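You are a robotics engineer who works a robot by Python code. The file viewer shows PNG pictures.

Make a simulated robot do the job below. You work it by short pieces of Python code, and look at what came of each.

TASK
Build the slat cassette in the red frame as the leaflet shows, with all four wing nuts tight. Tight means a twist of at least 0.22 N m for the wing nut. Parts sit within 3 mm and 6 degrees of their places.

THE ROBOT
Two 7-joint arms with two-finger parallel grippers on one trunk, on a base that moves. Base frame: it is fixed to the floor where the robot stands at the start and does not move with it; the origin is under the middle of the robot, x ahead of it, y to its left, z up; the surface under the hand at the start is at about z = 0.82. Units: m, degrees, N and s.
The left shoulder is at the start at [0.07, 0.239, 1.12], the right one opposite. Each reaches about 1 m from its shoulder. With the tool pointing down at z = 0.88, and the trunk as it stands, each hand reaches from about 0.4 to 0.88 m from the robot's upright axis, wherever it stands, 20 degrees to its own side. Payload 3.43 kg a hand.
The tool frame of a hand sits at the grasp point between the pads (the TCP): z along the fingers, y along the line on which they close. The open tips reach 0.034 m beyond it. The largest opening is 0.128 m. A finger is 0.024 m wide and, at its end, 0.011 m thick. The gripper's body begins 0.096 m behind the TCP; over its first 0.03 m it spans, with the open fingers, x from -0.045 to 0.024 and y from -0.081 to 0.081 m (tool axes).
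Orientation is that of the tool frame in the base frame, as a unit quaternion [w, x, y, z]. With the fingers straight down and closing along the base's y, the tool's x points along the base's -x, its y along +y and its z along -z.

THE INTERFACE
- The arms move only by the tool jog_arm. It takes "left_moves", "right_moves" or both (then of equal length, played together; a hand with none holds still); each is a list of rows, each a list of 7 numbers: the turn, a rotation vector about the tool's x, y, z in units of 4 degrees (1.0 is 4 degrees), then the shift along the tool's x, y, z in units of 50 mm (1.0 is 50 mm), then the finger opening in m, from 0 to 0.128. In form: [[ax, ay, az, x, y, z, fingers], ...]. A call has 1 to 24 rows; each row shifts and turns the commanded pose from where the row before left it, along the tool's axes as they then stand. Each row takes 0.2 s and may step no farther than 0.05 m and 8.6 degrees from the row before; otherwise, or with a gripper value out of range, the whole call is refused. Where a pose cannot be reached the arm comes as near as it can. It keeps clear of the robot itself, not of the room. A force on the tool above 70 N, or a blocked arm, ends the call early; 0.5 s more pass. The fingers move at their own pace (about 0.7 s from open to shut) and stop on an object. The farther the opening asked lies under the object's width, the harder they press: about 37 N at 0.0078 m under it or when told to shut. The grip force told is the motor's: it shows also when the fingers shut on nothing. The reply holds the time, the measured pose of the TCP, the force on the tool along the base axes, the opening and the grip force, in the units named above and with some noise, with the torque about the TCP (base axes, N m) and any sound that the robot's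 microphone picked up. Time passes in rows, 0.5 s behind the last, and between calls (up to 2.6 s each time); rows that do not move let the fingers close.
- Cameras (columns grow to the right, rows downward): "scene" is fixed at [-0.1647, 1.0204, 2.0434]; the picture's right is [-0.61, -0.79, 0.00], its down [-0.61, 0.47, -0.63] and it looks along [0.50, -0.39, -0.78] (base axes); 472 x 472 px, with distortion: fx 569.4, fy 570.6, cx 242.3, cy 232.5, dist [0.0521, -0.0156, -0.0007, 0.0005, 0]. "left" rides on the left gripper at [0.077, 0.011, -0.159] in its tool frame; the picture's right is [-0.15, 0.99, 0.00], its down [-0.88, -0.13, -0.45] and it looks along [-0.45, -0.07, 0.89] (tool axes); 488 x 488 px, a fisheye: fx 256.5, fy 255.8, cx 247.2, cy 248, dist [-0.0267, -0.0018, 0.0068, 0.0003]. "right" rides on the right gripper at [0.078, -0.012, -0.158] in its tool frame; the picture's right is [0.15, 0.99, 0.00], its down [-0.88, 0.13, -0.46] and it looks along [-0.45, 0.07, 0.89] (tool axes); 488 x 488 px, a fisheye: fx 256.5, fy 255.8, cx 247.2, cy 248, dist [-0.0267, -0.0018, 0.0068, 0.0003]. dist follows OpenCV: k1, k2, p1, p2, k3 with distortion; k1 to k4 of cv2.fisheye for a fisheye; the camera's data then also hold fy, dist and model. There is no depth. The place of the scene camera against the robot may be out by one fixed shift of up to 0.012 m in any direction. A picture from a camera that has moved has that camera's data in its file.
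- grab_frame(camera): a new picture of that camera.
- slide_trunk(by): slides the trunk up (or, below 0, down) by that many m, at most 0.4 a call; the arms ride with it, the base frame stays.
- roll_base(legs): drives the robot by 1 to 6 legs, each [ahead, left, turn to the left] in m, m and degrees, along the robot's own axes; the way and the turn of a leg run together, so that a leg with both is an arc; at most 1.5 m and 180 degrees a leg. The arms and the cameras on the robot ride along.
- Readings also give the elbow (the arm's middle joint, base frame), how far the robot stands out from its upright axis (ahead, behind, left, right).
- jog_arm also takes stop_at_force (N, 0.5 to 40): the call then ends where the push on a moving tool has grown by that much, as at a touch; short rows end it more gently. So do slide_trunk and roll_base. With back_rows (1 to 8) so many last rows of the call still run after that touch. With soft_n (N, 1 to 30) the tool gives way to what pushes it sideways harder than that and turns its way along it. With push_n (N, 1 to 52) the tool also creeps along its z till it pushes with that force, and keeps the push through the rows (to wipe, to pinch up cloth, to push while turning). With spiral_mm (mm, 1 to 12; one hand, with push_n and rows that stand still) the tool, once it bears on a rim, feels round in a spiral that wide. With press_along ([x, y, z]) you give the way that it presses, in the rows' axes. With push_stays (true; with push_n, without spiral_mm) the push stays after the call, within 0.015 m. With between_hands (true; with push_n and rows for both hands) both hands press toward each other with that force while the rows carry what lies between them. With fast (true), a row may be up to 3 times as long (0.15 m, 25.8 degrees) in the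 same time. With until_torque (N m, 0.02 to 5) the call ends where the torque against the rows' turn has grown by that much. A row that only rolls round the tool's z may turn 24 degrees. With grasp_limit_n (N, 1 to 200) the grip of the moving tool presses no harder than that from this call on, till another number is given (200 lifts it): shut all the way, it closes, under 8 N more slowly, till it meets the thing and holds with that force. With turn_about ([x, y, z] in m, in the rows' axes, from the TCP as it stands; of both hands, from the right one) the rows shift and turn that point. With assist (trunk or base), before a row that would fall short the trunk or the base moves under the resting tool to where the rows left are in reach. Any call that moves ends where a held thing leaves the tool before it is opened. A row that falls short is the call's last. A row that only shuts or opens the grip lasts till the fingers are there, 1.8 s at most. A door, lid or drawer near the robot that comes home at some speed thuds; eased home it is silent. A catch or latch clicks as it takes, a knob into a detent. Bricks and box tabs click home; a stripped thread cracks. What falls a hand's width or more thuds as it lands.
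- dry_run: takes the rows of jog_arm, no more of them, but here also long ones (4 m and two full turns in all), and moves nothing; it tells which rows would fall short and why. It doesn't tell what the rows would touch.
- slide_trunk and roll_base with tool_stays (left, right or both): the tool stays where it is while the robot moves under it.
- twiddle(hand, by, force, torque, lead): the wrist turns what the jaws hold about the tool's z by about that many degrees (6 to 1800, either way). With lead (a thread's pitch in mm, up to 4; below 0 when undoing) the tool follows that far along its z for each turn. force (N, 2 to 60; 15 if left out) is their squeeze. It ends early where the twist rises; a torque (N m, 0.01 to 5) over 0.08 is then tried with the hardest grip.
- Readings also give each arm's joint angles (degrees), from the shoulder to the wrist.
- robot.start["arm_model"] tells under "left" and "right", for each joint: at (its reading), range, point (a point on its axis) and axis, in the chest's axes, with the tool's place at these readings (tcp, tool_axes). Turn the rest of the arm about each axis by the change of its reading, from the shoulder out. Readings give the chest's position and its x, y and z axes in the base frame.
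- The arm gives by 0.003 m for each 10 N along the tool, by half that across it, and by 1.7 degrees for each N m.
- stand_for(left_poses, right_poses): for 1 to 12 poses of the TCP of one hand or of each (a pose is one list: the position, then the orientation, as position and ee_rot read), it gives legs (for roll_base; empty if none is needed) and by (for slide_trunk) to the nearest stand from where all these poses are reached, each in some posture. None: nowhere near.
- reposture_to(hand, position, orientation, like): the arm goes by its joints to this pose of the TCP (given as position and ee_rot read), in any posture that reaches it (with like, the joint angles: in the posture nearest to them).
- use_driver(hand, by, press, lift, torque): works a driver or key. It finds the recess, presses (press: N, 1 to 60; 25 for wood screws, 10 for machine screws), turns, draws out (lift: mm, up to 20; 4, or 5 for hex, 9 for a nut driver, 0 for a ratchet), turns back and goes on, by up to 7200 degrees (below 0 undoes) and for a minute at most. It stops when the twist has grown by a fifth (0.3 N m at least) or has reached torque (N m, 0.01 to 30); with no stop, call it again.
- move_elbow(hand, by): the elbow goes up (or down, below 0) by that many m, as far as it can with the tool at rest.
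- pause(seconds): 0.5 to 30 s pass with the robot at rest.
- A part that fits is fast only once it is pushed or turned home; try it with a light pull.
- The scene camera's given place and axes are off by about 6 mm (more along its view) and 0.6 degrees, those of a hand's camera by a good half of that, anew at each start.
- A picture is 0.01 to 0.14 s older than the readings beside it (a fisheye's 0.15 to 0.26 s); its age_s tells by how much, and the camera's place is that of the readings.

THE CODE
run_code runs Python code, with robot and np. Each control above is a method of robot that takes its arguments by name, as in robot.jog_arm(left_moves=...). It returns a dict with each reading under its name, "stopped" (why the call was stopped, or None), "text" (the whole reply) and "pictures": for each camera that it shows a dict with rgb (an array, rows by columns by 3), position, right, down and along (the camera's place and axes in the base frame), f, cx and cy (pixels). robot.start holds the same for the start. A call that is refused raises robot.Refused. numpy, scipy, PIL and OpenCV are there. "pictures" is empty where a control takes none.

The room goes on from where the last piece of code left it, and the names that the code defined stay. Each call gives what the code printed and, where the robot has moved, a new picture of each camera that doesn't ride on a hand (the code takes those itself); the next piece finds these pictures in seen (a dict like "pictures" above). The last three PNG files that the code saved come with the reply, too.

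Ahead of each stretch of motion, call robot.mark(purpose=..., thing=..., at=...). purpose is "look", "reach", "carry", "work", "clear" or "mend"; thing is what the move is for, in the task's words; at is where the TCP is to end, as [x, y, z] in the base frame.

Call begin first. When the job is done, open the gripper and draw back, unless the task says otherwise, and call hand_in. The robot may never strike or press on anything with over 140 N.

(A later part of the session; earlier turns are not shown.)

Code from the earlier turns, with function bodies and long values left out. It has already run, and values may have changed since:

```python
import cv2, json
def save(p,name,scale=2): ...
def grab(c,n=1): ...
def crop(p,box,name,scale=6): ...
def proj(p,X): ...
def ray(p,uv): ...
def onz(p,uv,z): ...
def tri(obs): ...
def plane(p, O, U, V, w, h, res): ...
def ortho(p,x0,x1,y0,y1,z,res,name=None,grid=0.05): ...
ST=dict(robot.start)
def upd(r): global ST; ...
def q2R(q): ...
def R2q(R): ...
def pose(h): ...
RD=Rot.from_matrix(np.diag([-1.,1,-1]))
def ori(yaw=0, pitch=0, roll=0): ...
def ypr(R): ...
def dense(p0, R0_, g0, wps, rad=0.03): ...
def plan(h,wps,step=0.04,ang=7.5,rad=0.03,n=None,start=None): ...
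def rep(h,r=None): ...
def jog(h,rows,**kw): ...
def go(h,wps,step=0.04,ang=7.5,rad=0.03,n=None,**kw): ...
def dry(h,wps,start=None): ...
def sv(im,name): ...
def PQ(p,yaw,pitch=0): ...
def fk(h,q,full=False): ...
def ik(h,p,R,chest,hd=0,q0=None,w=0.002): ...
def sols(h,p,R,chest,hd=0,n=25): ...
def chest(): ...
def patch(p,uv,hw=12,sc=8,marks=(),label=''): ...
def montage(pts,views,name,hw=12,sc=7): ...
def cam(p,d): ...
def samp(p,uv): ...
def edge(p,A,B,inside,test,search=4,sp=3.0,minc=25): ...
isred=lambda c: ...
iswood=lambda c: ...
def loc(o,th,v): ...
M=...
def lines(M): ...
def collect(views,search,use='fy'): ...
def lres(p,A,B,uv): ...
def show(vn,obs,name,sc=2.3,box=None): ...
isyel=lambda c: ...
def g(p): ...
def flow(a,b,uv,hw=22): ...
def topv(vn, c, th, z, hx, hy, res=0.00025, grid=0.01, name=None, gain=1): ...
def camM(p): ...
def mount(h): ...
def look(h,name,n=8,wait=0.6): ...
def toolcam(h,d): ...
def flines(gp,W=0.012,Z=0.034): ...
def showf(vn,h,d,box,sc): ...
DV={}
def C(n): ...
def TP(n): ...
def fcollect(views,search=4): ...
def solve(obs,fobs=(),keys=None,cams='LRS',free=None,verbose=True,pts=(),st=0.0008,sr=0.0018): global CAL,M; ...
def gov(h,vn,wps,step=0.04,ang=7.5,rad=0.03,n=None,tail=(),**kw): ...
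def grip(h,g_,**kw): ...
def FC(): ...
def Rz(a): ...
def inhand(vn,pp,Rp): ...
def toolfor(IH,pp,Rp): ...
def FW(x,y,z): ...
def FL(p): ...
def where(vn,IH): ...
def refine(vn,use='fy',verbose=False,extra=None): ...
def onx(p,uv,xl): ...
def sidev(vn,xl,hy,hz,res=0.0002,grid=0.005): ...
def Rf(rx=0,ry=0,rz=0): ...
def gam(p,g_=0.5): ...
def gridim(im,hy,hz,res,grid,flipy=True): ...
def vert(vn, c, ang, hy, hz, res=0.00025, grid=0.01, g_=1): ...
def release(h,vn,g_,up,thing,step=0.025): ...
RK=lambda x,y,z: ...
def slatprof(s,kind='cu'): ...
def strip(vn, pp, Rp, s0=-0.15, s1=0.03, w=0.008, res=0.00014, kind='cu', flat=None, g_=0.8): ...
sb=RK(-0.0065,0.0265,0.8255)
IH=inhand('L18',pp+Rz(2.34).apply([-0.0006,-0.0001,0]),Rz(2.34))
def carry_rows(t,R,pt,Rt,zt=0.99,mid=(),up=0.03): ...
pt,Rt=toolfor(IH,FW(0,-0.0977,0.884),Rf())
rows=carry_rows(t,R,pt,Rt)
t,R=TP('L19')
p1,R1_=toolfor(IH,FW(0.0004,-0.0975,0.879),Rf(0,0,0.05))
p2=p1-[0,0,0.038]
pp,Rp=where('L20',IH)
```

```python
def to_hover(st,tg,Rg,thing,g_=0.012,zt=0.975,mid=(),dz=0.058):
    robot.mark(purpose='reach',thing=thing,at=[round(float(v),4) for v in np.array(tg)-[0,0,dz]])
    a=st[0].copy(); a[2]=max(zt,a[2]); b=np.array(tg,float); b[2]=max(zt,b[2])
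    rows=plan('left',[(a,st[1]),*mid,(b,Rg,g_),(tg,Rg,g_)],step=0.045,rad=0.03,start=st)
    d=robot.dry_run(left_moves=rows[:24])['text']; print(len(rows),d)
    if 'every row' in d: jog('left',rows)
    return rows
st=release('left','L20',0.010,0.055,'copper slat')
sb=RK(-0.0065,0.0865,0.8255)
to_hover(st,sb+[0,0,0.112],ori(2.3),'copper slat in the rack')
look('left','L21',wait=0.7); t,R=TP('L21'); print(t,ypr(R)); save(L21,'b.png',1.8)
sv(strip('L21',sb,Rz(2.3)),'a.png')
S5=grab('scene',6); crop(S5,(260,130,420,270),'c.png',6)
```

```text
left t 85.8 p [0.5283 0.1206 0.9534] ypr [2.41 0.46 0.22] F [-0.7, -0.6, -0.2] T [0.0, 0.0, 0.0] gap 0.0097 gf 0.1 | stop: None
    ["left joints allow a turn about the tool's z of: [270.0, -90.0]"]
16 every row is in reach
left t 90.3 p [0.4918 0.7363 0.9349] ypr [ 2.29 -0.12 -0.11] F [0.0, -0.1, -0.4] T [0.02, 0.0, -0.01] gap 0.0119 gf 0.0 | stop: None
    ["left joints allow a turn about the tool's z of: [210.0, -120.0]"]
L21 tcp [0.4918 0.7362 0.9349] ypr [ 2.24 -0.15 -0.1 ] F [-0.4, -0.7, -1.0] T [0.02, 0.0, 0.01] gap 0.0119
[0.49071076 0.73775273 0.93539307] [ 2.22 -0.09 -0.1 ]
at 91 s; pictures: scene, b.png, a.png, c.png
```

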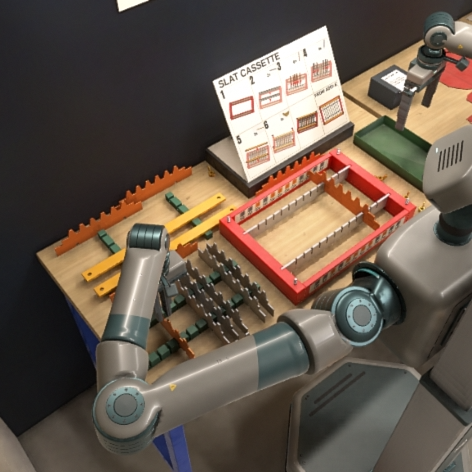

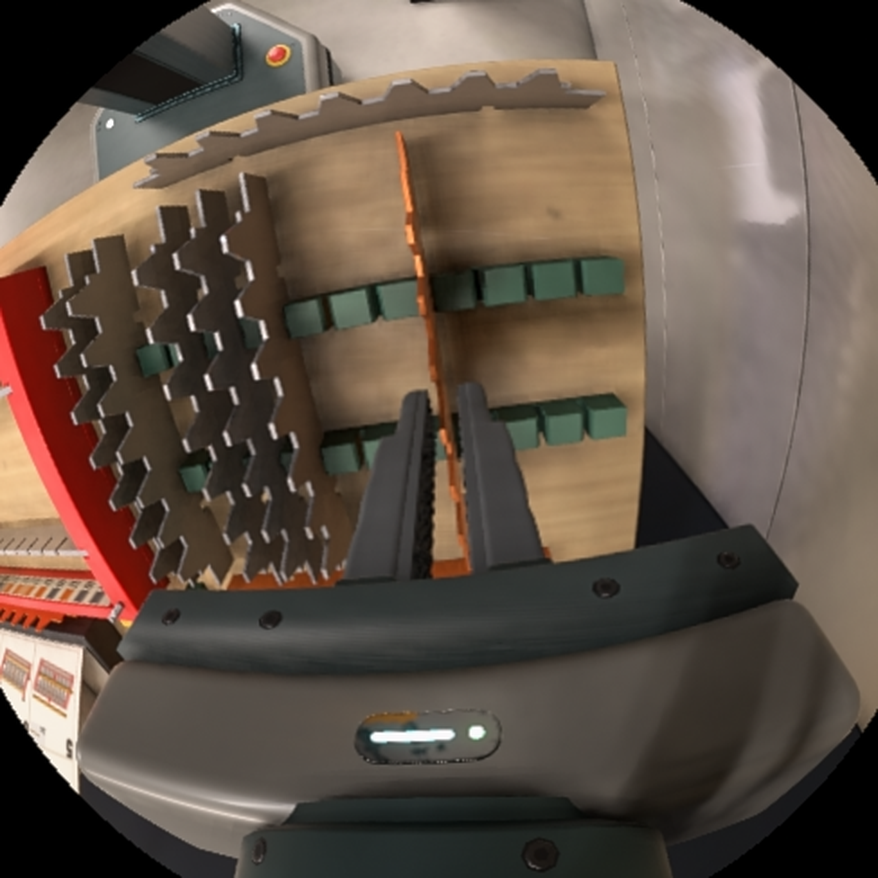

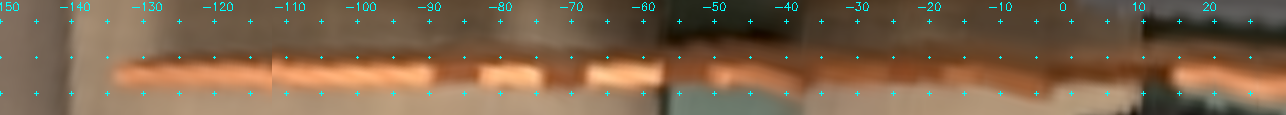

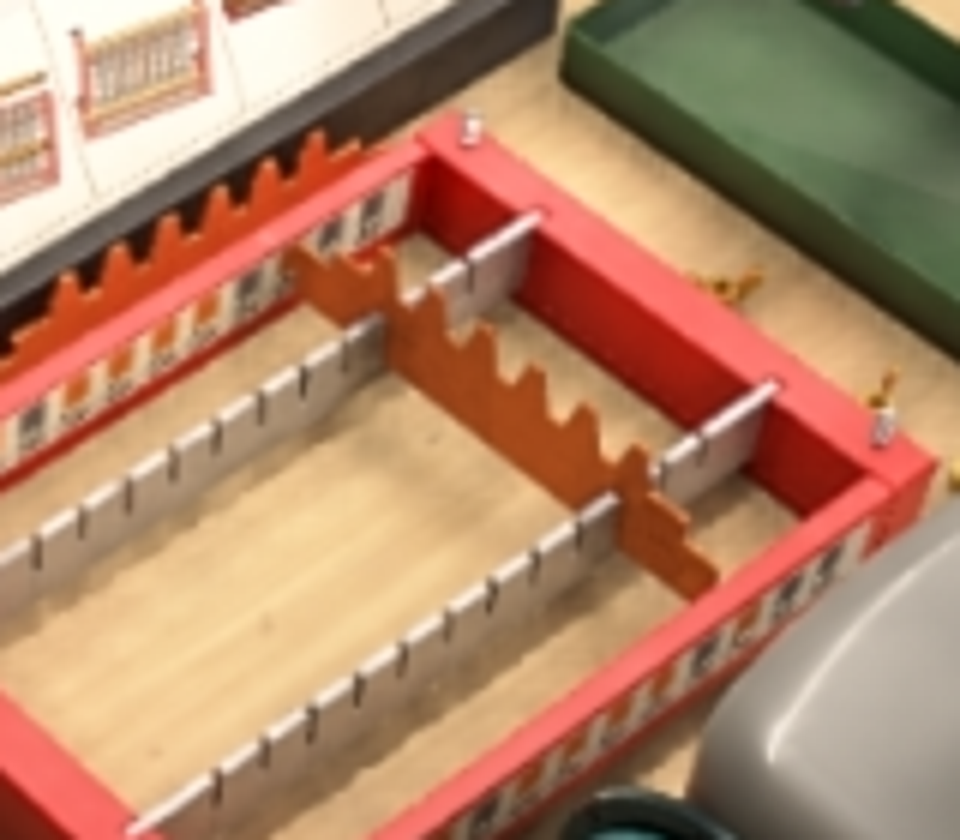

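```python
NV=[22]
def nl():
    NV[0]+=1; return 'L%d'%NV[0]
def pick(vn,sb,yaw,g_=0.012,dz=0.056):
    Rg=ori(yaw); t,R=TP(vn)
    gov('left',vn,[(np.array([sb[0],sb[1],t[2]-0.008]),Rg,g_),(sb+[0,0,dz],None,g_)],step=0.02,rad=0.008,tail=[g_,0.0])
    return sb+[0,0,dz],Rg
def carry(st,IH,ys,thing,zt=0.99,mid=(),up=0.03):
    pt,Rt=toolfor(IH,FW(0.0004,ys+0.0004,0.8835),Rf())
    robot.mark(purpose='carry',thing=thing,at=[round(float(v),4) for v in pt-[0,0,0.038]])
    rows=carry_rows(*st,pt,Rt,zt,mid,up); d=robot.dry_run(left_moves=rows[:24])['text']; print(len(rows),d)
    if 'every row' in d: jog('left',rows)
def hoverview(vn,IH,ys,kind='cu'):
    refine(vn); pp,Rp=where(vn,IH)
    a=strip(vn,pp,Rp,kind=kind)
    b=np.vstack([topv(vn,FC(),M['fth'],0.874,(x-0.010,x+0.010),(ys-0.09,ys+0.09),0.00014,0.007) for x in(0.075,-0.075)])
    w=min(a.shape[1],b.shape[1]); sv(np.vstack([a[:,:w],b[:,:w]]),'a.png')
def insert(vn,IH,ys,dx=0.0004,dy=0.0004,dyaw=0.04,F=6):
    t,R=TP(vn)
    p1,R1_=toolfor(IH,FW(dx,ys+dy,0.879),Rf(0,0,dyaw)); p2=p1-[0,0,0.038]
    r=jog('left',plan('left',[(p1,R1_),(p2,R1_)],step=0.005,rad=0,start=(t,R)),stop_at_force=F)
    v=nl(); look('left',v,wait=0.5); refine(v); pp,Rp=where(v,IH); print(ST['left_mean force'])
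    look('right','Rx',wait=0); DV.pop('Rx',None); refine('Rx')
    a=strip(v,pp,Rp); b=vert('Rx',FW(0,ys-0.001,0),M['fth']-90,(-0.16,0.16),(0.835,0.92),0.00025); w=min(a.shape[1],b.shape[1]); sv(np.vstack([a[:,:w],b[:,:w]]),'b.png')
    return v,pp
IH0=(np.array([0,0,0.056]),RD.inv())
sb=sb+Rz(2.3).apply([0.0015,-0.0024,0])
st=pick('L21',sb,2.3); IH=IH0
carry(st,IH,-0.042,'copper slat')
v=nl(); look('left',v,wait=0.8); hoverview(v,IH,-0.042)
```

```text
left t 93.3 p [0.4903 0.733  0.8791] ypr [ 2.29 -0.    0.  ] F [1.6, 0.7, -0.4] T [0.06, 0.13, 0.01] gap 0.0028 gf 37.1 | stop: None
    ["left joints allow a turn about the tool's z of: [210.0, -120.0]"]
21 every row is in reach
left t 98.7 p [0.5257 0.1755 0.9408] ypr [ 2.29  0.11 -0.  ] F [-1.3, -0.4, -4.3] T [-0.01, -0.02, 0.0] gap 0.0028 gf 37.3 | stop: None
    ["left joints allow a turn about the tool's z of: [280.0, -100.0]"]
L23 tcp [0.5257 0.1758 0.9409] ypr [2.29 0.18 0.01] F [0.8, 0.4, -3.3] T [0.02, -0.01, -0.01] gap 0.0028
L23 tool [0.5247 0.1752 0.9409] [ 2.25 -0.   -0.07] vs reading [-1.  -0.6  0. ] | part in frame (mm) [  0.6 -43.  884.9] rot xyz [-0.07  0.   -0.09]
at 100 s; pictures: scene, a.png
```

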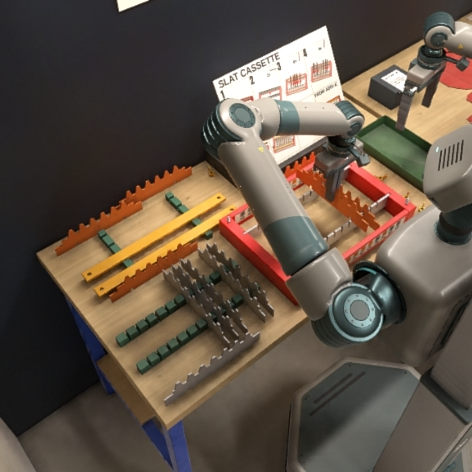

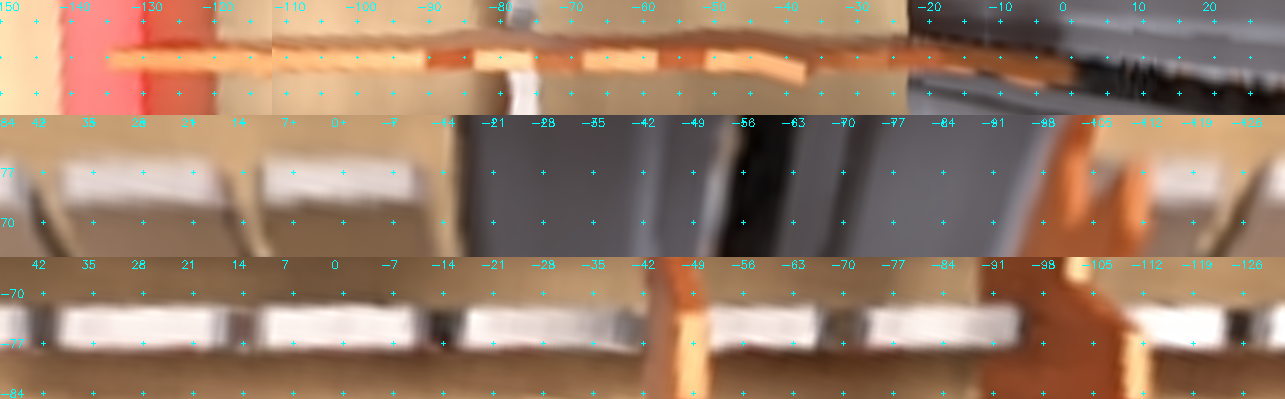

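```python
v,pp=insert(v,IH,-0.042,dx=0.0001,dy=-0.0006)
```

```text
left t 102.3 p [0.5233 0.1762 0.8986] ypr [ 2.29 -0.    0.  ] F [-0.9, 0.5, -3.4] T [0.08, 0.05, -0.04] gap 0.0028 gf 37.3 | stop: stopped in row 10 (left hand): the force on the tool changed by as much as was asked; the commanded pose now lies on the row's line, as far along as the tool got
    ["left joints allow a turn about the tool's z of: [280.0, -90.0]", "stopped in row 10 (left hand): the force on the tool changed by as much as was asked; the commanded pose now lies on the row's line, as far along as the tool got"]
L24 tcp [0.5233 0.1762 0.8986] ypr [2.31 0.08 0.15] F [-0.7, 1.2, -3.3] T [0.01, 0.06, -0.02] gap 0.0028
L24 tool [0.5237 0.1762 0.8996] [ 2.24 -0.09 -0.05] vs reading [ 0.4 -0.   1. ] | part in frame (mm) [ -0.3 -42.  843.6] rot xyz [-0.05  0.09 -0.1 ]
[0.18, 1.12, -3.4]
Rx tcp [ 0.5682 -0.1711  1.0196] ypr [10.1   0.11 -0.02] F [0.1, 0.4, 0.1] T [-0.02, 0.0, 0.0] gap 0.128
at 103 s; pictures: scene, b.png
```

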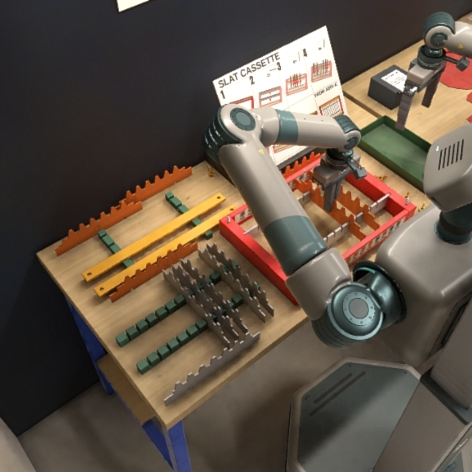

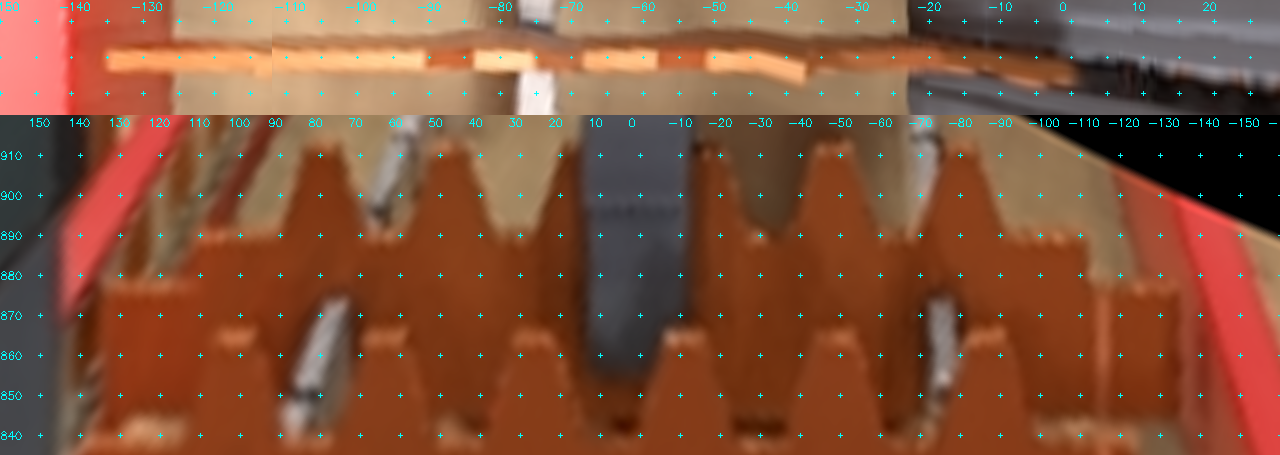

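```python
sv(np.vstack([topv('L5',FC(),M['fth'],0.8195,(0.15,0.23),(-0.1,0.11),0.00016,0.005),topv('L10',FC(),M['fth'],0.8195,(0.15,0.23),(-0.1,0.11),0.00016,0.005)]),'a.png')
sv(np.vstack([vert(v,FW(0.178,0,0),M['fth'],(-0.2,0.11),(0.84,0.90),0.00024) for v in ('L5','L13','R0','S2')]),'b.png')
sv(np.vstack([vert(v,(0.6535,0.6),2.3,(-0.09,0.22),(0.82,0.895),0.00024) for v in ('L3','L12','L0','S0')]),'c.png')
```

```text
at 103 s; pictures: a.png, b.png, c.png
```

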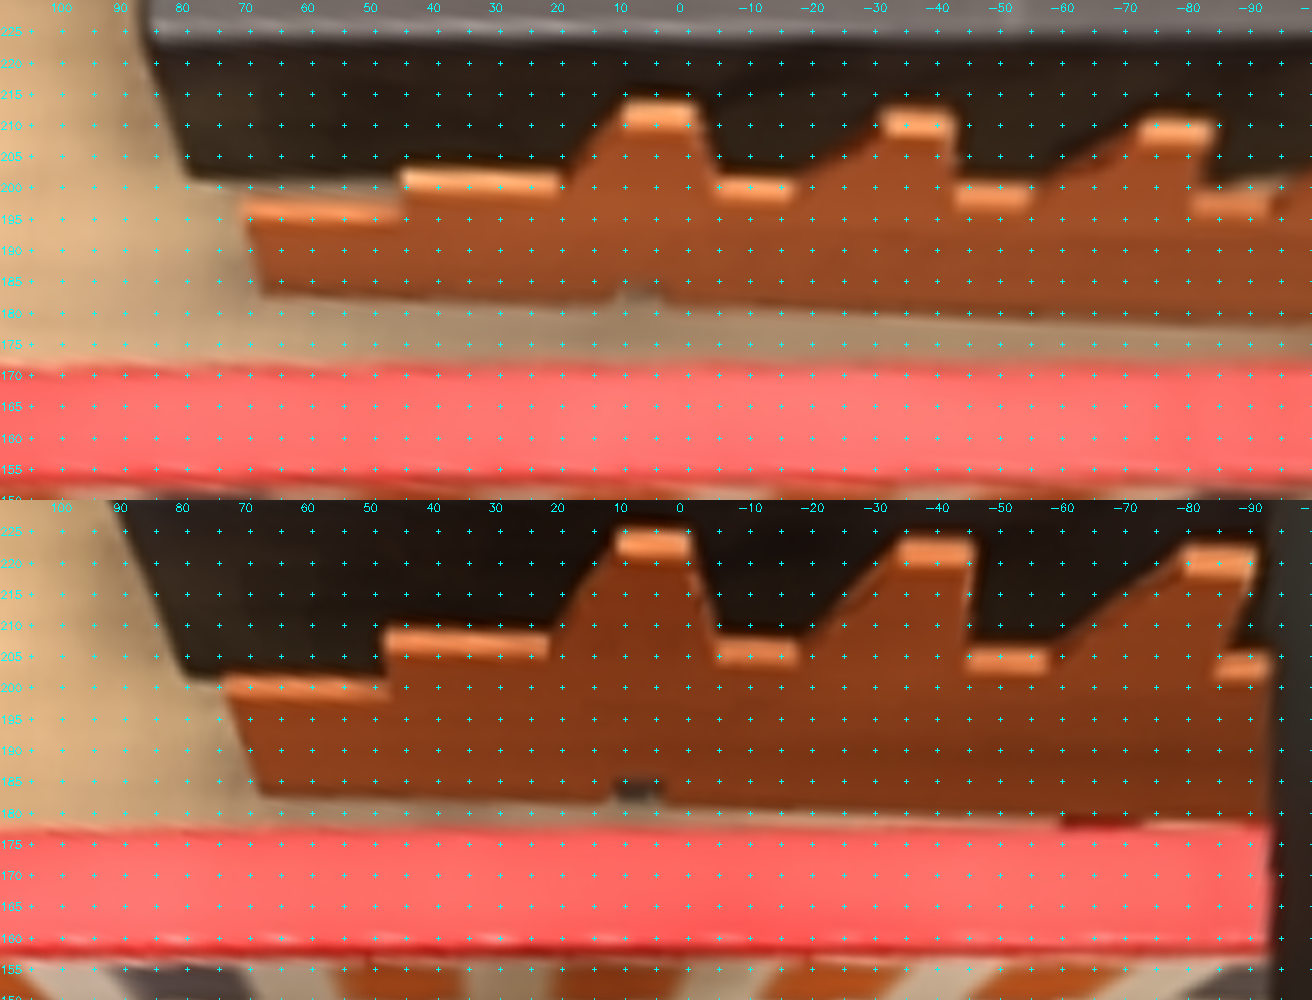

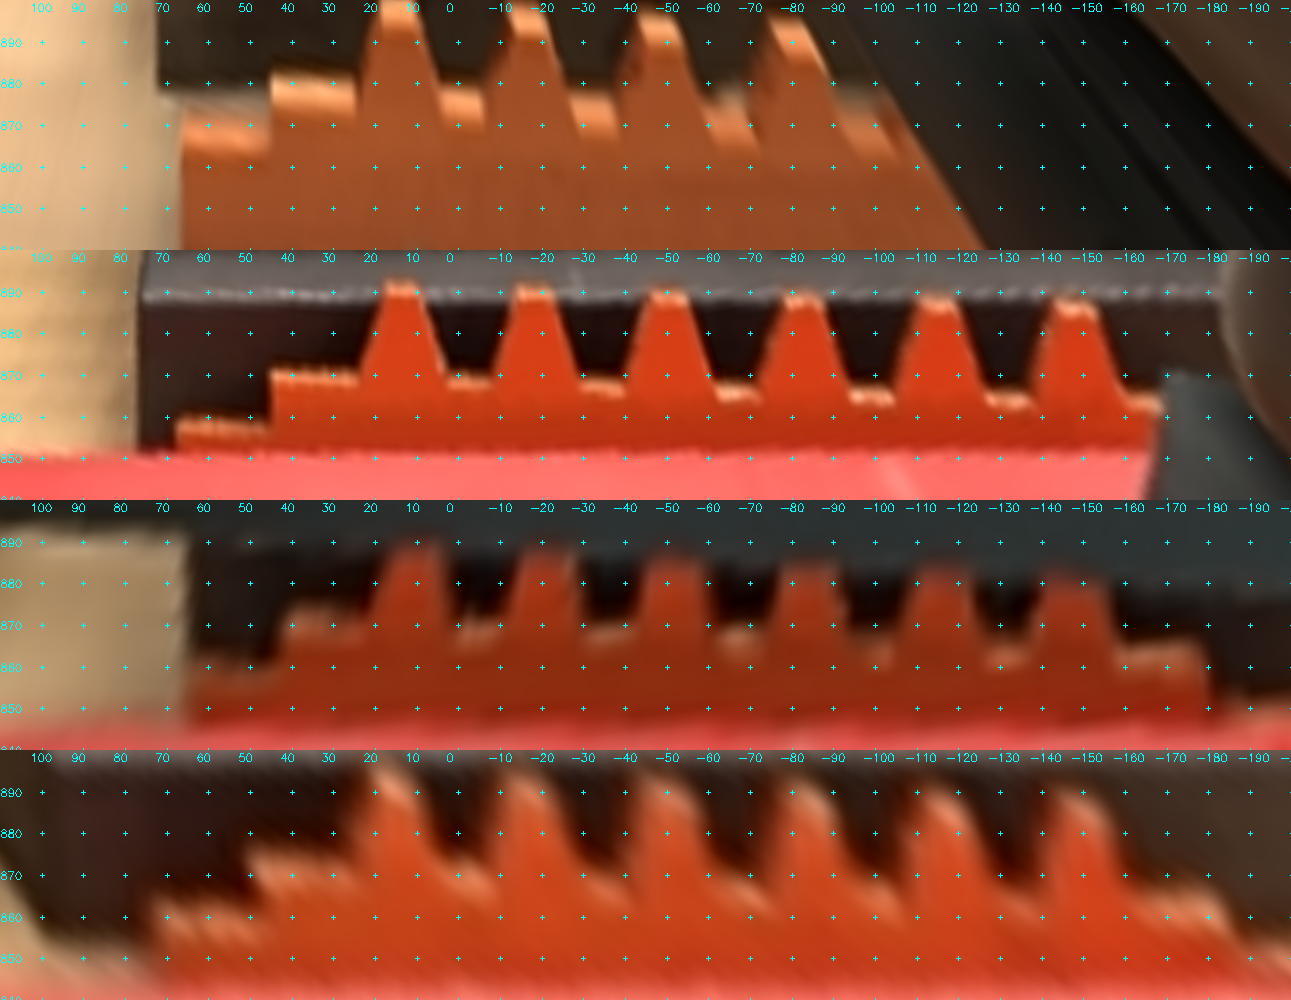

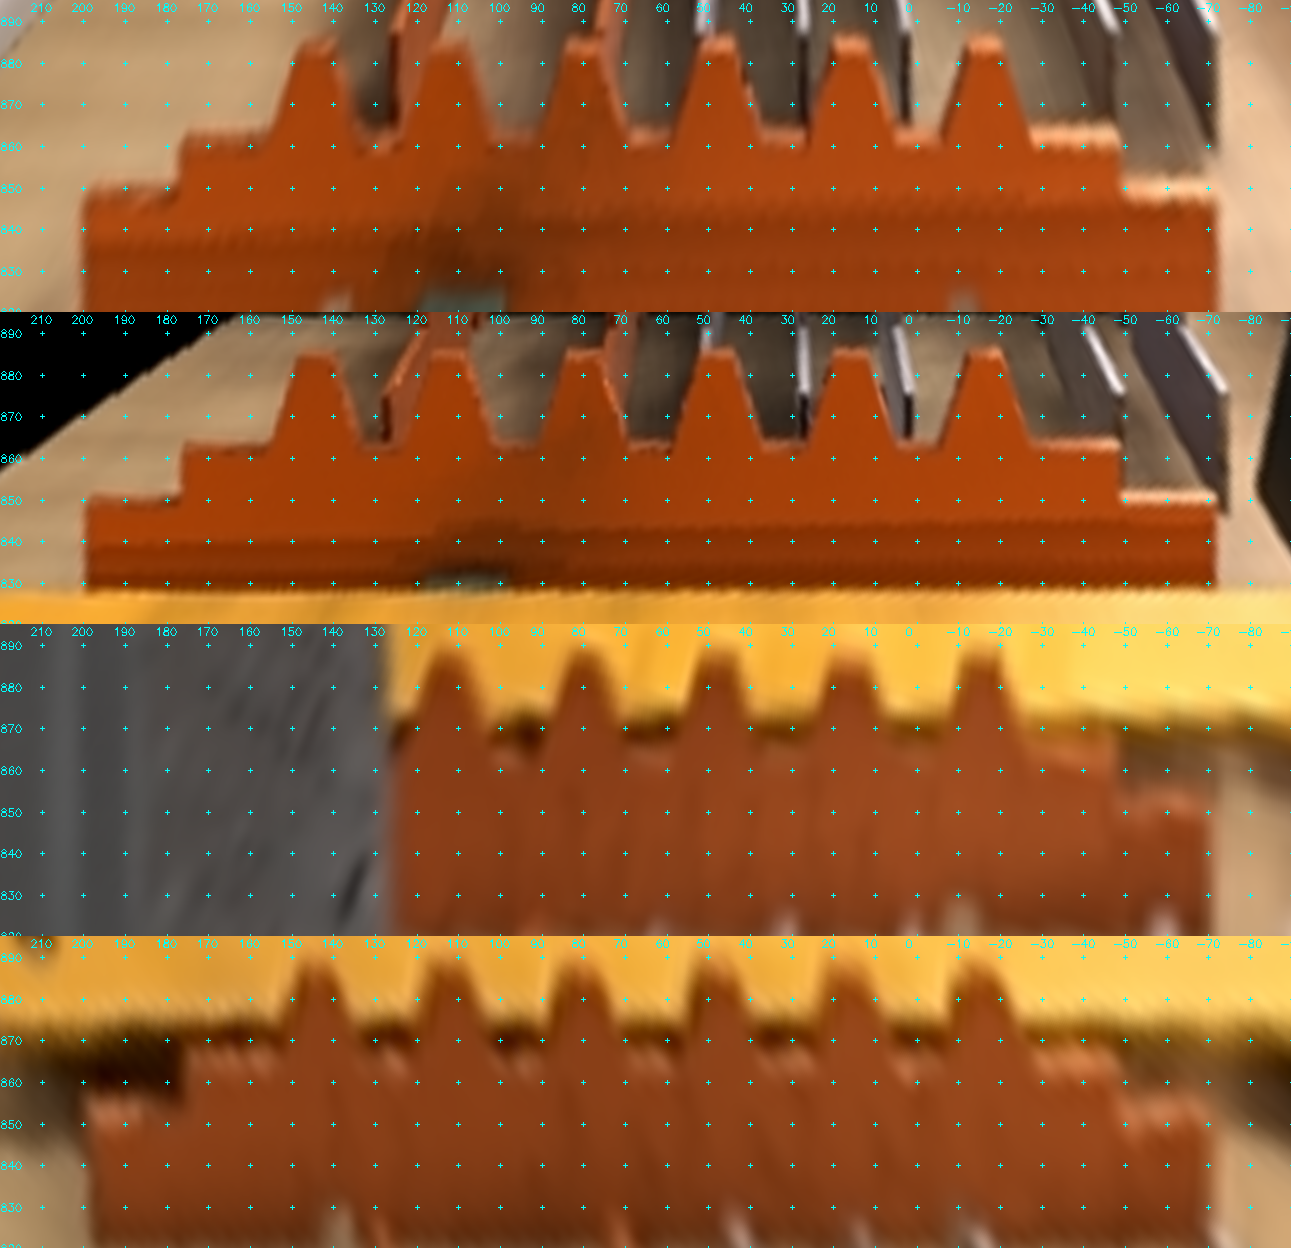

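```python
st=release('left',v,0.010,0.055,'copper slat')
sb=FW(0.1805,-0.067,0.8195); yw=0.6-90
to_hover(st,sb+[0,0,0.113],ori(yw),'copper slat behind the frame',g_=0.011,zt=0.965)
v=nl(); look('left',v,wait=0.7); refine(v); t,R=TP(v); print(t,ypr(R)); save(globals()[v],'b.png',1.8)
sv(strip(v,sb,Rz(yw),w=0.012),'a.png')
topv(v,FC(),M['fth'],0.86,(0.15,0.22),(-0.1,0.1),0.00016,0.005,name='c.png',gain=1.4)
```

```text
left t 104.3 p [0.524  0.1759 0.953 ] ypr [2.75 0.12 0.23] F [0.2, -0.7, 0.0] T [0.02, -0.04, 0.0] gap 0.0098 gf 0.0 | stop: None
    ["left joints allow a turn about the tool's z of: [280.0, -100.0]"]
14 every row is in reach
left t 107.7 p [0.7064 0.159  0.9325] ypr [-89.03  -0.32   0.49] F [-0.2, -0.1, 0.0] T [0.0, 0.02, 0.01] gap 0.0098 gf 0.0 | stop: None
    ["left joints allow a turn about the tool's z of: [150.0, -210.0]"]
L25 tcp [0.706 0.159 0.932] ypr [-88.89  -0.28   0.39] F [0.9, -0.9, -0.4] T [0.0, 0.01, 0.0] gap 0.0098
[0.7066063  0.16074547 0.9334514 ] [-88.83  -0.08   0.6 ]
at 108 s; pictures: scene, b.png, a.png, c.png
```

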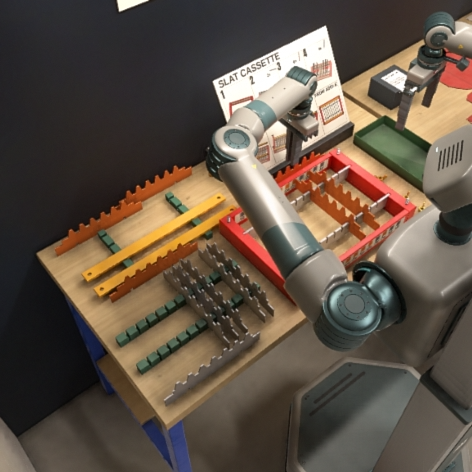

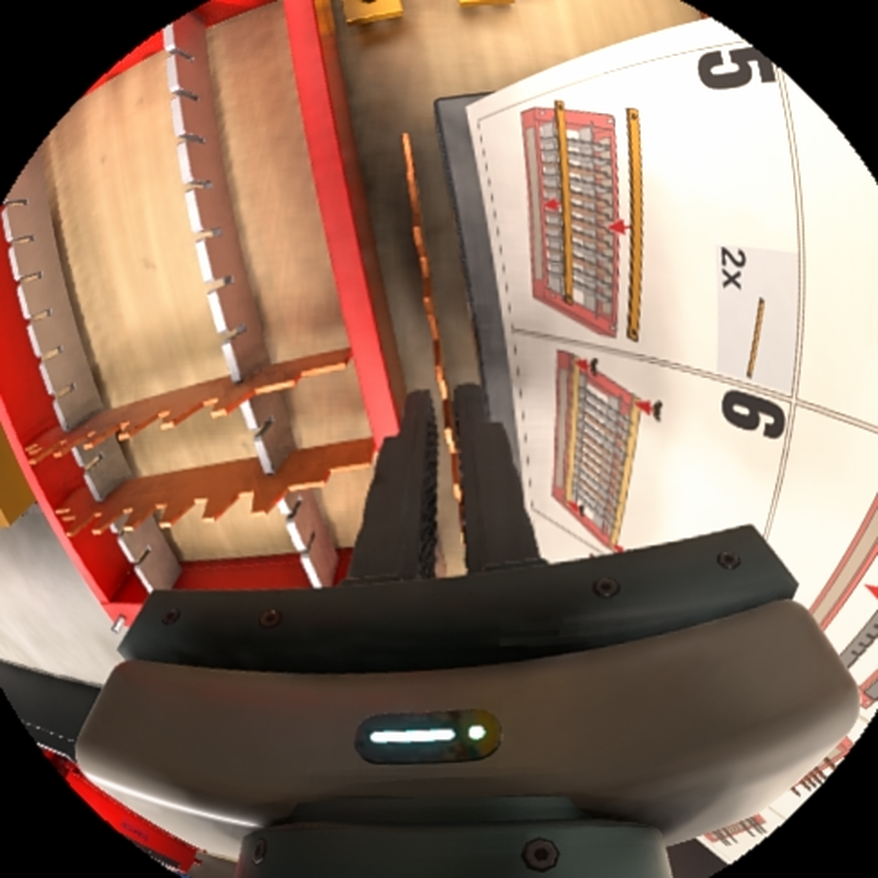

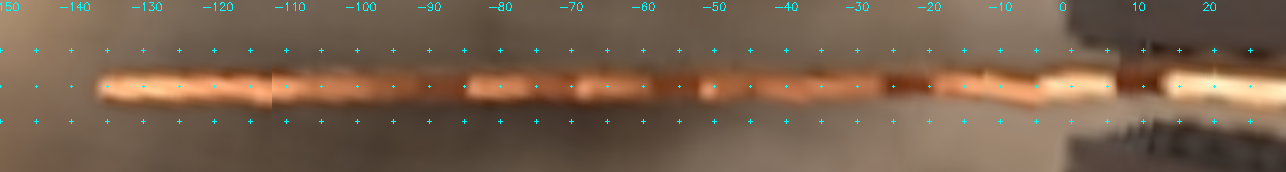

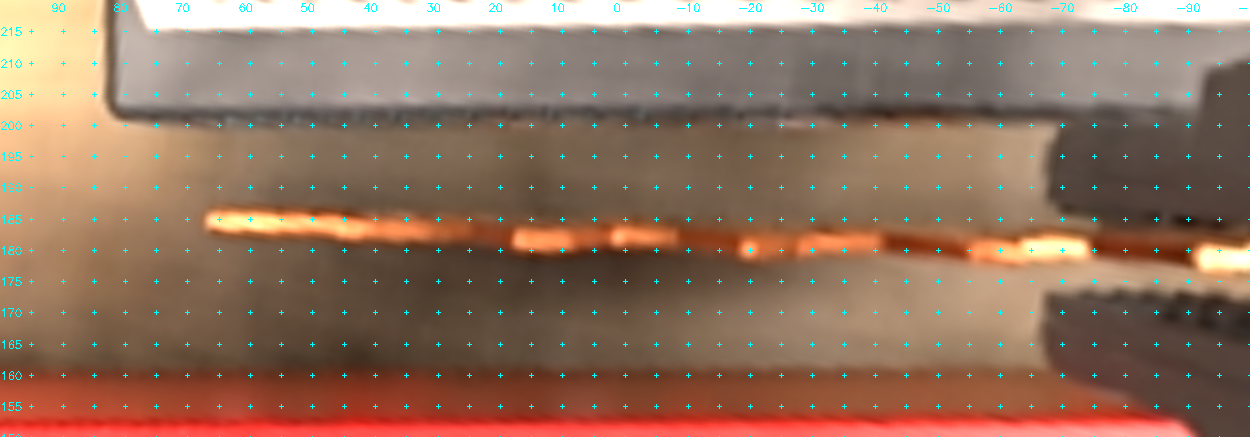

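```python
sb=sb+Rz(yw).apply([-0.0006,0,0])
st=pick(v,sb,yw,g_=0.011); IH=IH0
print(ST['left_finger_gap'])
if 0.002<ST['left_finger_gap']<0.004:
    carry(st,IH,-0.014,'copper slat',zt=0.995,up=0.045)
    v=nl(); look('left',v,wait=0.8); hoverview(v,IH,-0.014)
```

```text
left t 110.2 p [0.7052 0.1576 0.873 ] ypr [-89.43  -0.33  -0.32] F [-0.4, 0.9, -0.2] T [-0.05, 0.02, 0.05] gap 0.0027 gf 36.9 | stop: None
    ["left joints allow a turn about the tool's z of: [150.0, -210.0]"]
0.0027
21 every row is in reach
left t 114.9 p [0.5235 0.2048 0.9394] ypr [ 1.95 -0.23  0.12] F [-0.4, 0.5, -4.0] T [0.01, 0.0, 0.02] gap 0.0029 gf 37.3 | stop: None
    ["left joints allow a turn about the tool's z of: [280.0, -100.0]"]
L26 tcp [0.5237 0.2048 0.9393] ypr [ 1.94 -0.27  0.15] F [-0.3, 0.1, -3.6] T [0.02, -0.02, 0.02] gap 0.0029
L26 tool [0.5227 0.2043 0.9403] [ 1.87 -0.41 -0.09] vs reading [-1.  -0.5  1. ] | part in frame (mm) [ -0.6 -13.9 884.3] rot xyz [-0.09  0.41 -0.47]
at 116 s; pictures: scene, a.png
```

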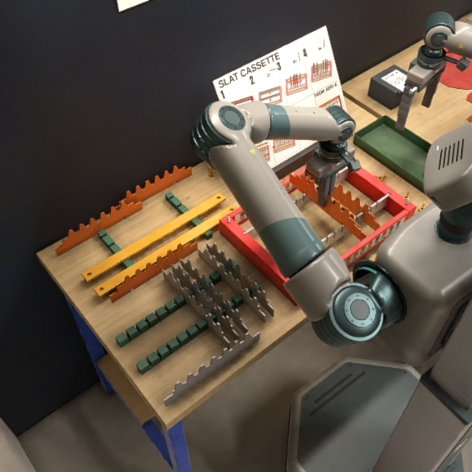

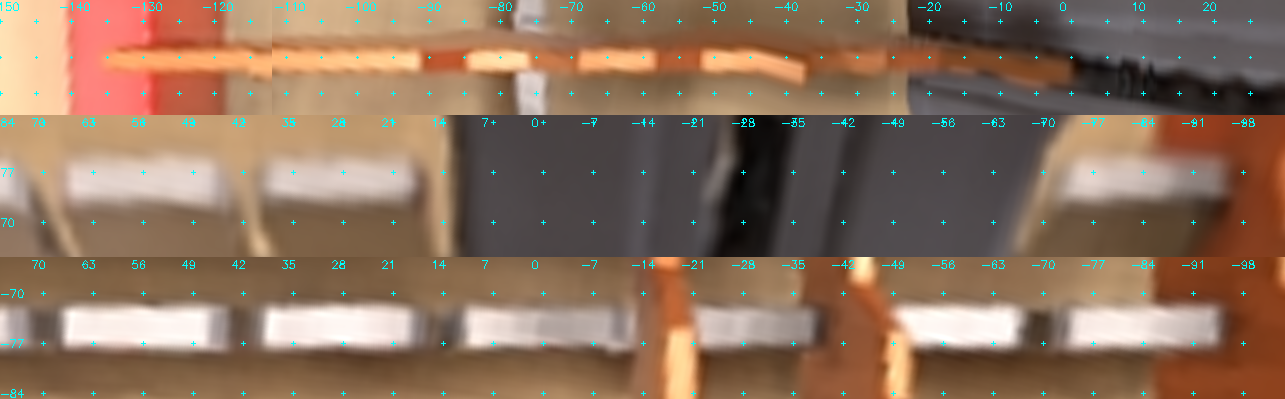

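```python
v,pp=insert(v,IH,-0.014,dx=0.0007,dy=0.0007)
```

```text
left t 118.3 p [0.5235 0.2044 0.8975] ypr [ 2.52 -0.23  0.01] F [0.7, 1.8, 0.9] T [0.04, 0.15, -0.17] gap 0.0029 gf 37.1 | stop: None
    ["left joints allow a turn about the tool's z of: [280.0, -90.0]"]
L27 tcp [0.5235 0.2044 0.8975] ypr [ 2.47 -0.14 -0.03] F [0.5, 1.7, 1.6] T [0.07, 0.12, -0.17] gap 0.0029
L27 tool [0.5235 0.2045 0.8985] [ 2.42 -0.4  -0.18] vs reading [-0.   0.1  1. ] | part in frame (mm) [  0.2 -13.8 842.5] rot xyz [-0.18  0.4   0.08]
[0.86, 1.59, 0.96]
Rx tcp [ 0.5682 -0.171   1.0195] ypr [10.1   0.11 -0.02] F [-0.7, 0.6, 0.4] T [-0.01, -0.03, -0.01] gap 0.128
at 119 s; pictures: scene, b.png
```

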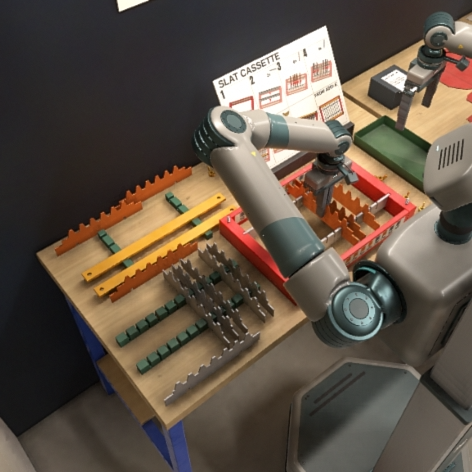

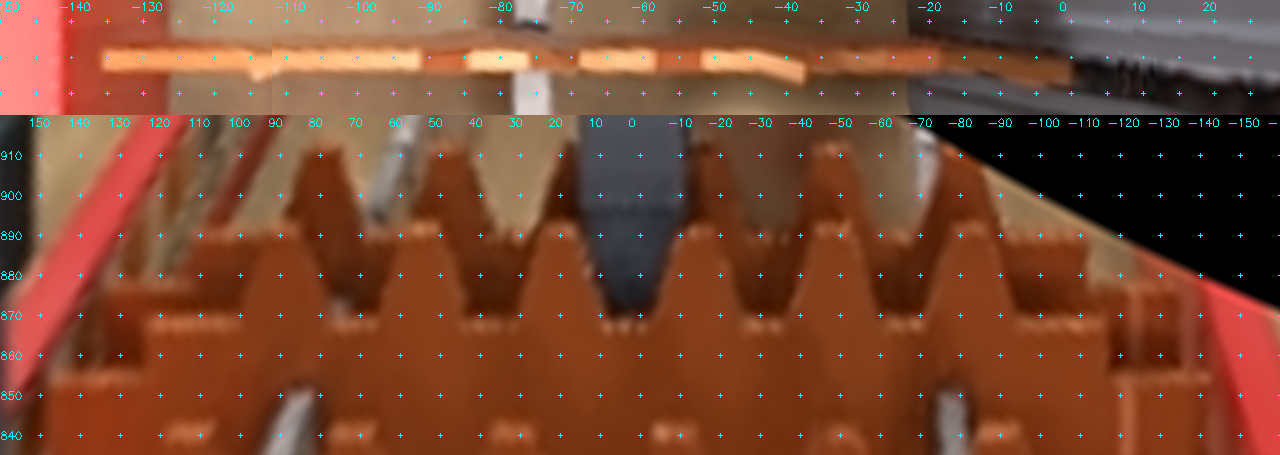

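```python
st=release('left',v,0.010,0.055,'copper slat')
sb=loc((0.6535,0.6),2.3,[0,0.0635,0.8195]); yw=-87.7
to_hover(st,sb+[0,0,0.115],ori(yw),'copper slat by the yellow bars',g_=0.010,zt=0.97)
v=nl(); look('left',v,wait=0.7); refine(v); t,R=TP(v); print(t,ypr(R),t-globals()[v]['tcp']); save(globals()[v],'b.png',1.8)
sv(strip(v,sb,Rz(yw),w=0.012),'a.png')
topv(v,sb[:2],2.3,0.8485,(-0.035,0.035),(-0.05,0.15),0.00016,0.005,name='c.png')
```

```text
left t 120.7 p [0.5226 0.2038 0.9505] ypr [ 2.41 -0.22  0.23] F [-0.5, 0.2, -0.4] T [0.02, -0.02, -0.03] gap 0.0097 gf 0.1 | stop: None
    ["left joints allow a turn about the tool's z of: [280.0, -110.0]"]
14 every row is in reach
left t 124.5 p [0.6485 0.6644 0.9348] ypr [-87.24  -0.31   0.49] F [0.0, 0.4, -0.3] T [0.02, -0.03, 0.02] gap 0.0097 gf 0.0 | stop: None
    ["left joints allow a turn about the tool's z of: [130.0, -210.0]"]
L28 tcp [0.6505 0.6634 0.9358] ypr [-87.26  -0.35   0.47] F [-0.8, 0.2, -0.5] T [-0.01, 0.01, 0.02] gap 0.0097
[0.65087272 0.66121211 0.93584061] [-87.5   -0.27   0.48] [ 0.00037272 -0.00218789  0.00004061]
at 125 s; pictures: scene, b.png, a.png, c.png
```

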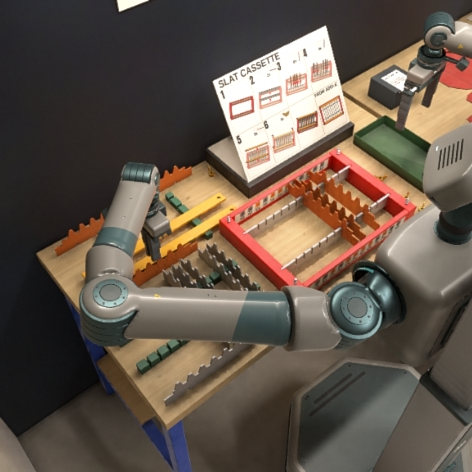

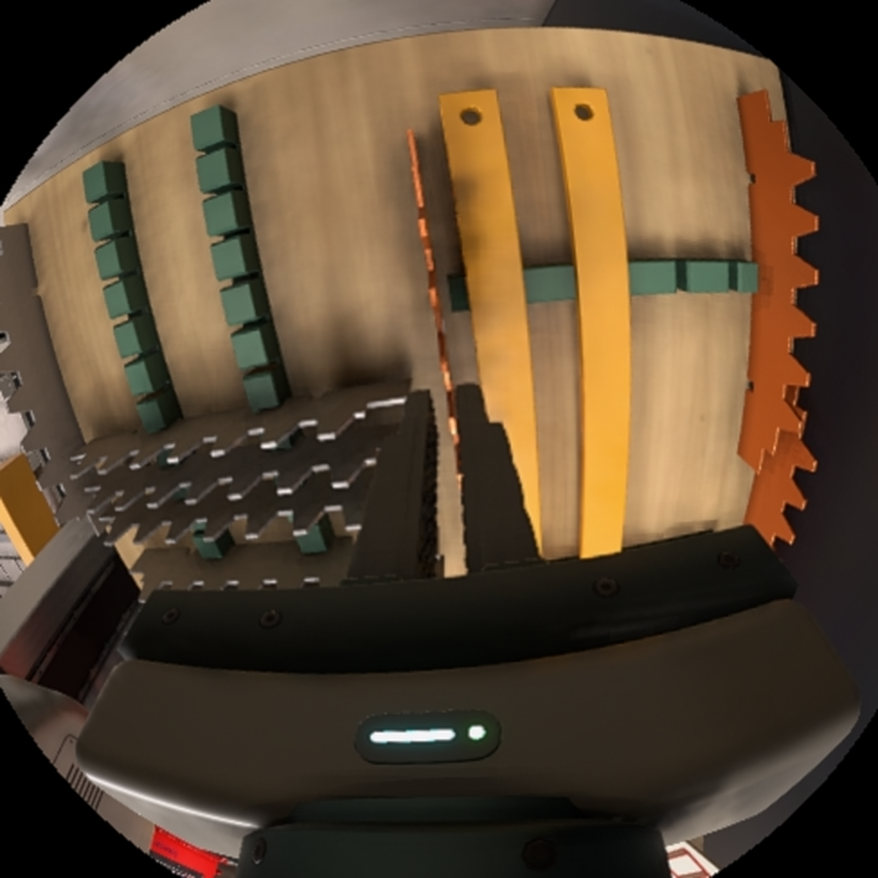

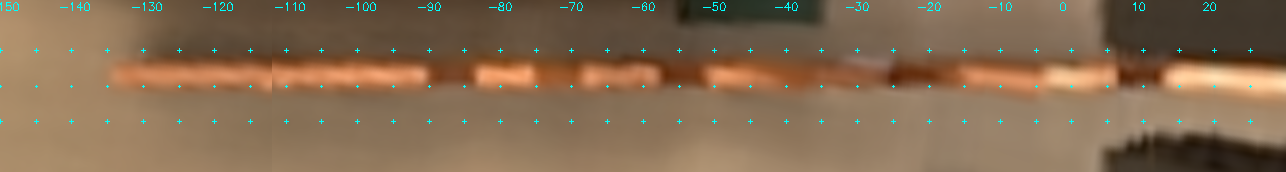

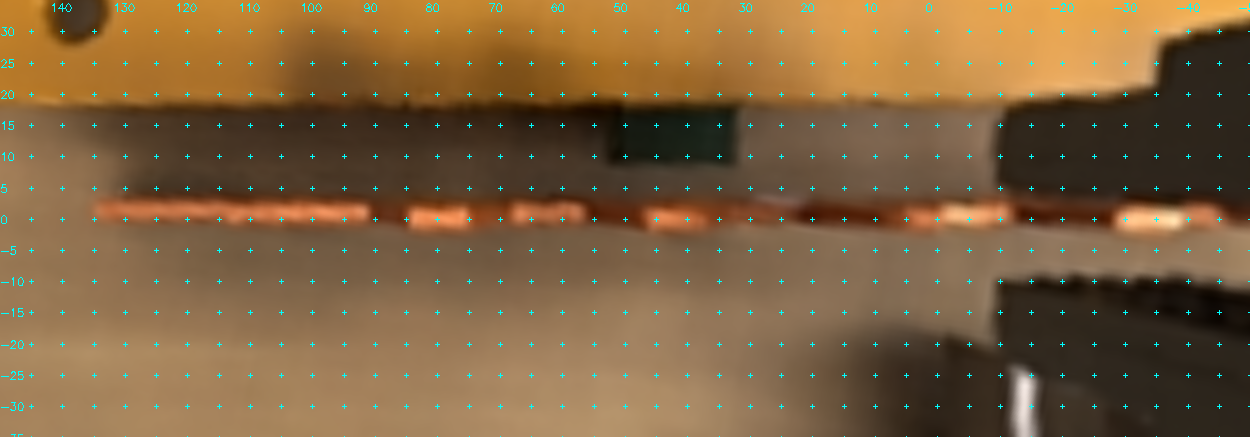

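```python
sb=sb+Rz(yw).apply([0.0005,0.0013,0])
st=pick(v,sb,yw,g_=0.010,dz=0.0675); IH=(np.array([0,0,0.0665]),RD.inv())
if 0.002<ST['left_finger_gap']<0.004:
    carry(st,IH,0.014,'copper slat',zt=1.0,up=0.045)
    v=nl(); look('left',v,wait=0.8); hoverview(v,IH,0.014)
```

```text
left t 126.9 p [0.6509 0.6639 0.8866] ypr [-87.73   0.08   0.08] F [0.9, 0.1, 0.0] T [-0.01, -0.08, 0.07] gap 0.003 gf 37.0 | stop: None
    ["left joints allow a turn about the tool's z of: [120.0, -210.0]"]
20 every row is in reach
left t 132.1 p [0.5205 0.2337 0.9496] ypr [ 2.18 -0.11  0.  ] F [-0.5, -0.3, -3.7] T [-0.03, -0.01, 0.0] gap 0.003 gf 37.2 | stop: None
    ["left joints allow a turn about the tool's z of: [280.0, -110.0]"]
L29 tcp [0.5207 0.234  0.9496] ypr [ 2.33 -0.12  0.03] F [1.1, -0.7, -3.8] T [0.01, -0.01, -0.02] gap 0.003
L29 tool [0.5199 0.2339 0.9502] [ 2.19 -0.31 -0.18] vs reading [-0.8 -0.1  0.6] | part in frame (mm) [ -2.1  15.6 883.7] rot xyz [-0.18  0.31 -0.16]
at 133 s; pictures: scene, a.png
```

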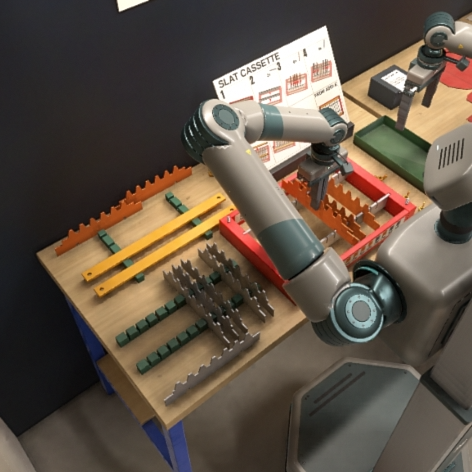

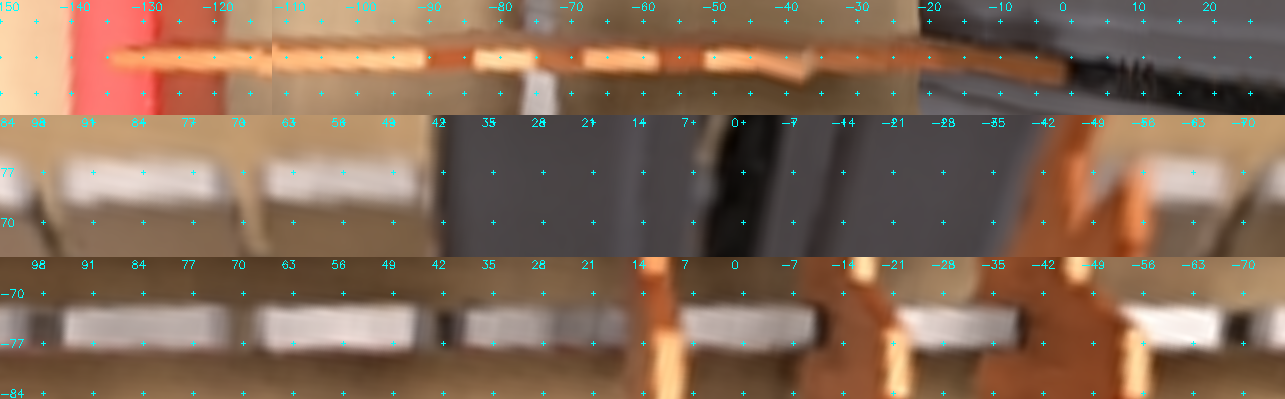

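```python
v,pp=insert(v,IH,0.014,dx=0.0001,dy=0.0007)
```

```text
left t 135.7 p [0.522  0.2322 0.9093] ypr [ 2.29  0.11 -0.  ] F [0.8, -2.7, -3.5] T [-0.12, -0.09, 0.01] gap 0.003 gf 37.2 | stop: stopped in row 10 (left hand): the force on the tool changed by as much as was asked; the commanded pose now lies on the row's line, as far along as the tool got
    ["left joints allow a turn about the tool's z of: [280.0, -100.0]", "stopped in row 10 (left hand): the force on the tool changed by as much as was asked; the commanded pose now lies on the row's line, as far along as the tool got"]
L30 tcp [0.522  0.2322 0.9093] ypr [ 2.27  0.06 -0.01] F [0.0, -2.0, -3.4] T [-0.12, -0.04, 0.04] gap 0.003
L30 tool [0.5219 0.2331 0.9109] [ 2.2  -0.11 -0.18] vs reading [-0.1  0.9  1.6] | part in frame (mm) [  0.1  14.8 844.4] rot xyz [-0.18  0.11 -0.14]
[0.07, -3.19, -2.8]
Rx tcp [ 0.5696 -0.1719  1.0199] ypr [10.1   0.12 -0.01] F [0.1, -0.4, -0.1] T [0.02, 0.03, 0.02] gap 0.128
at 136 s; pictures: scene, b.png
```

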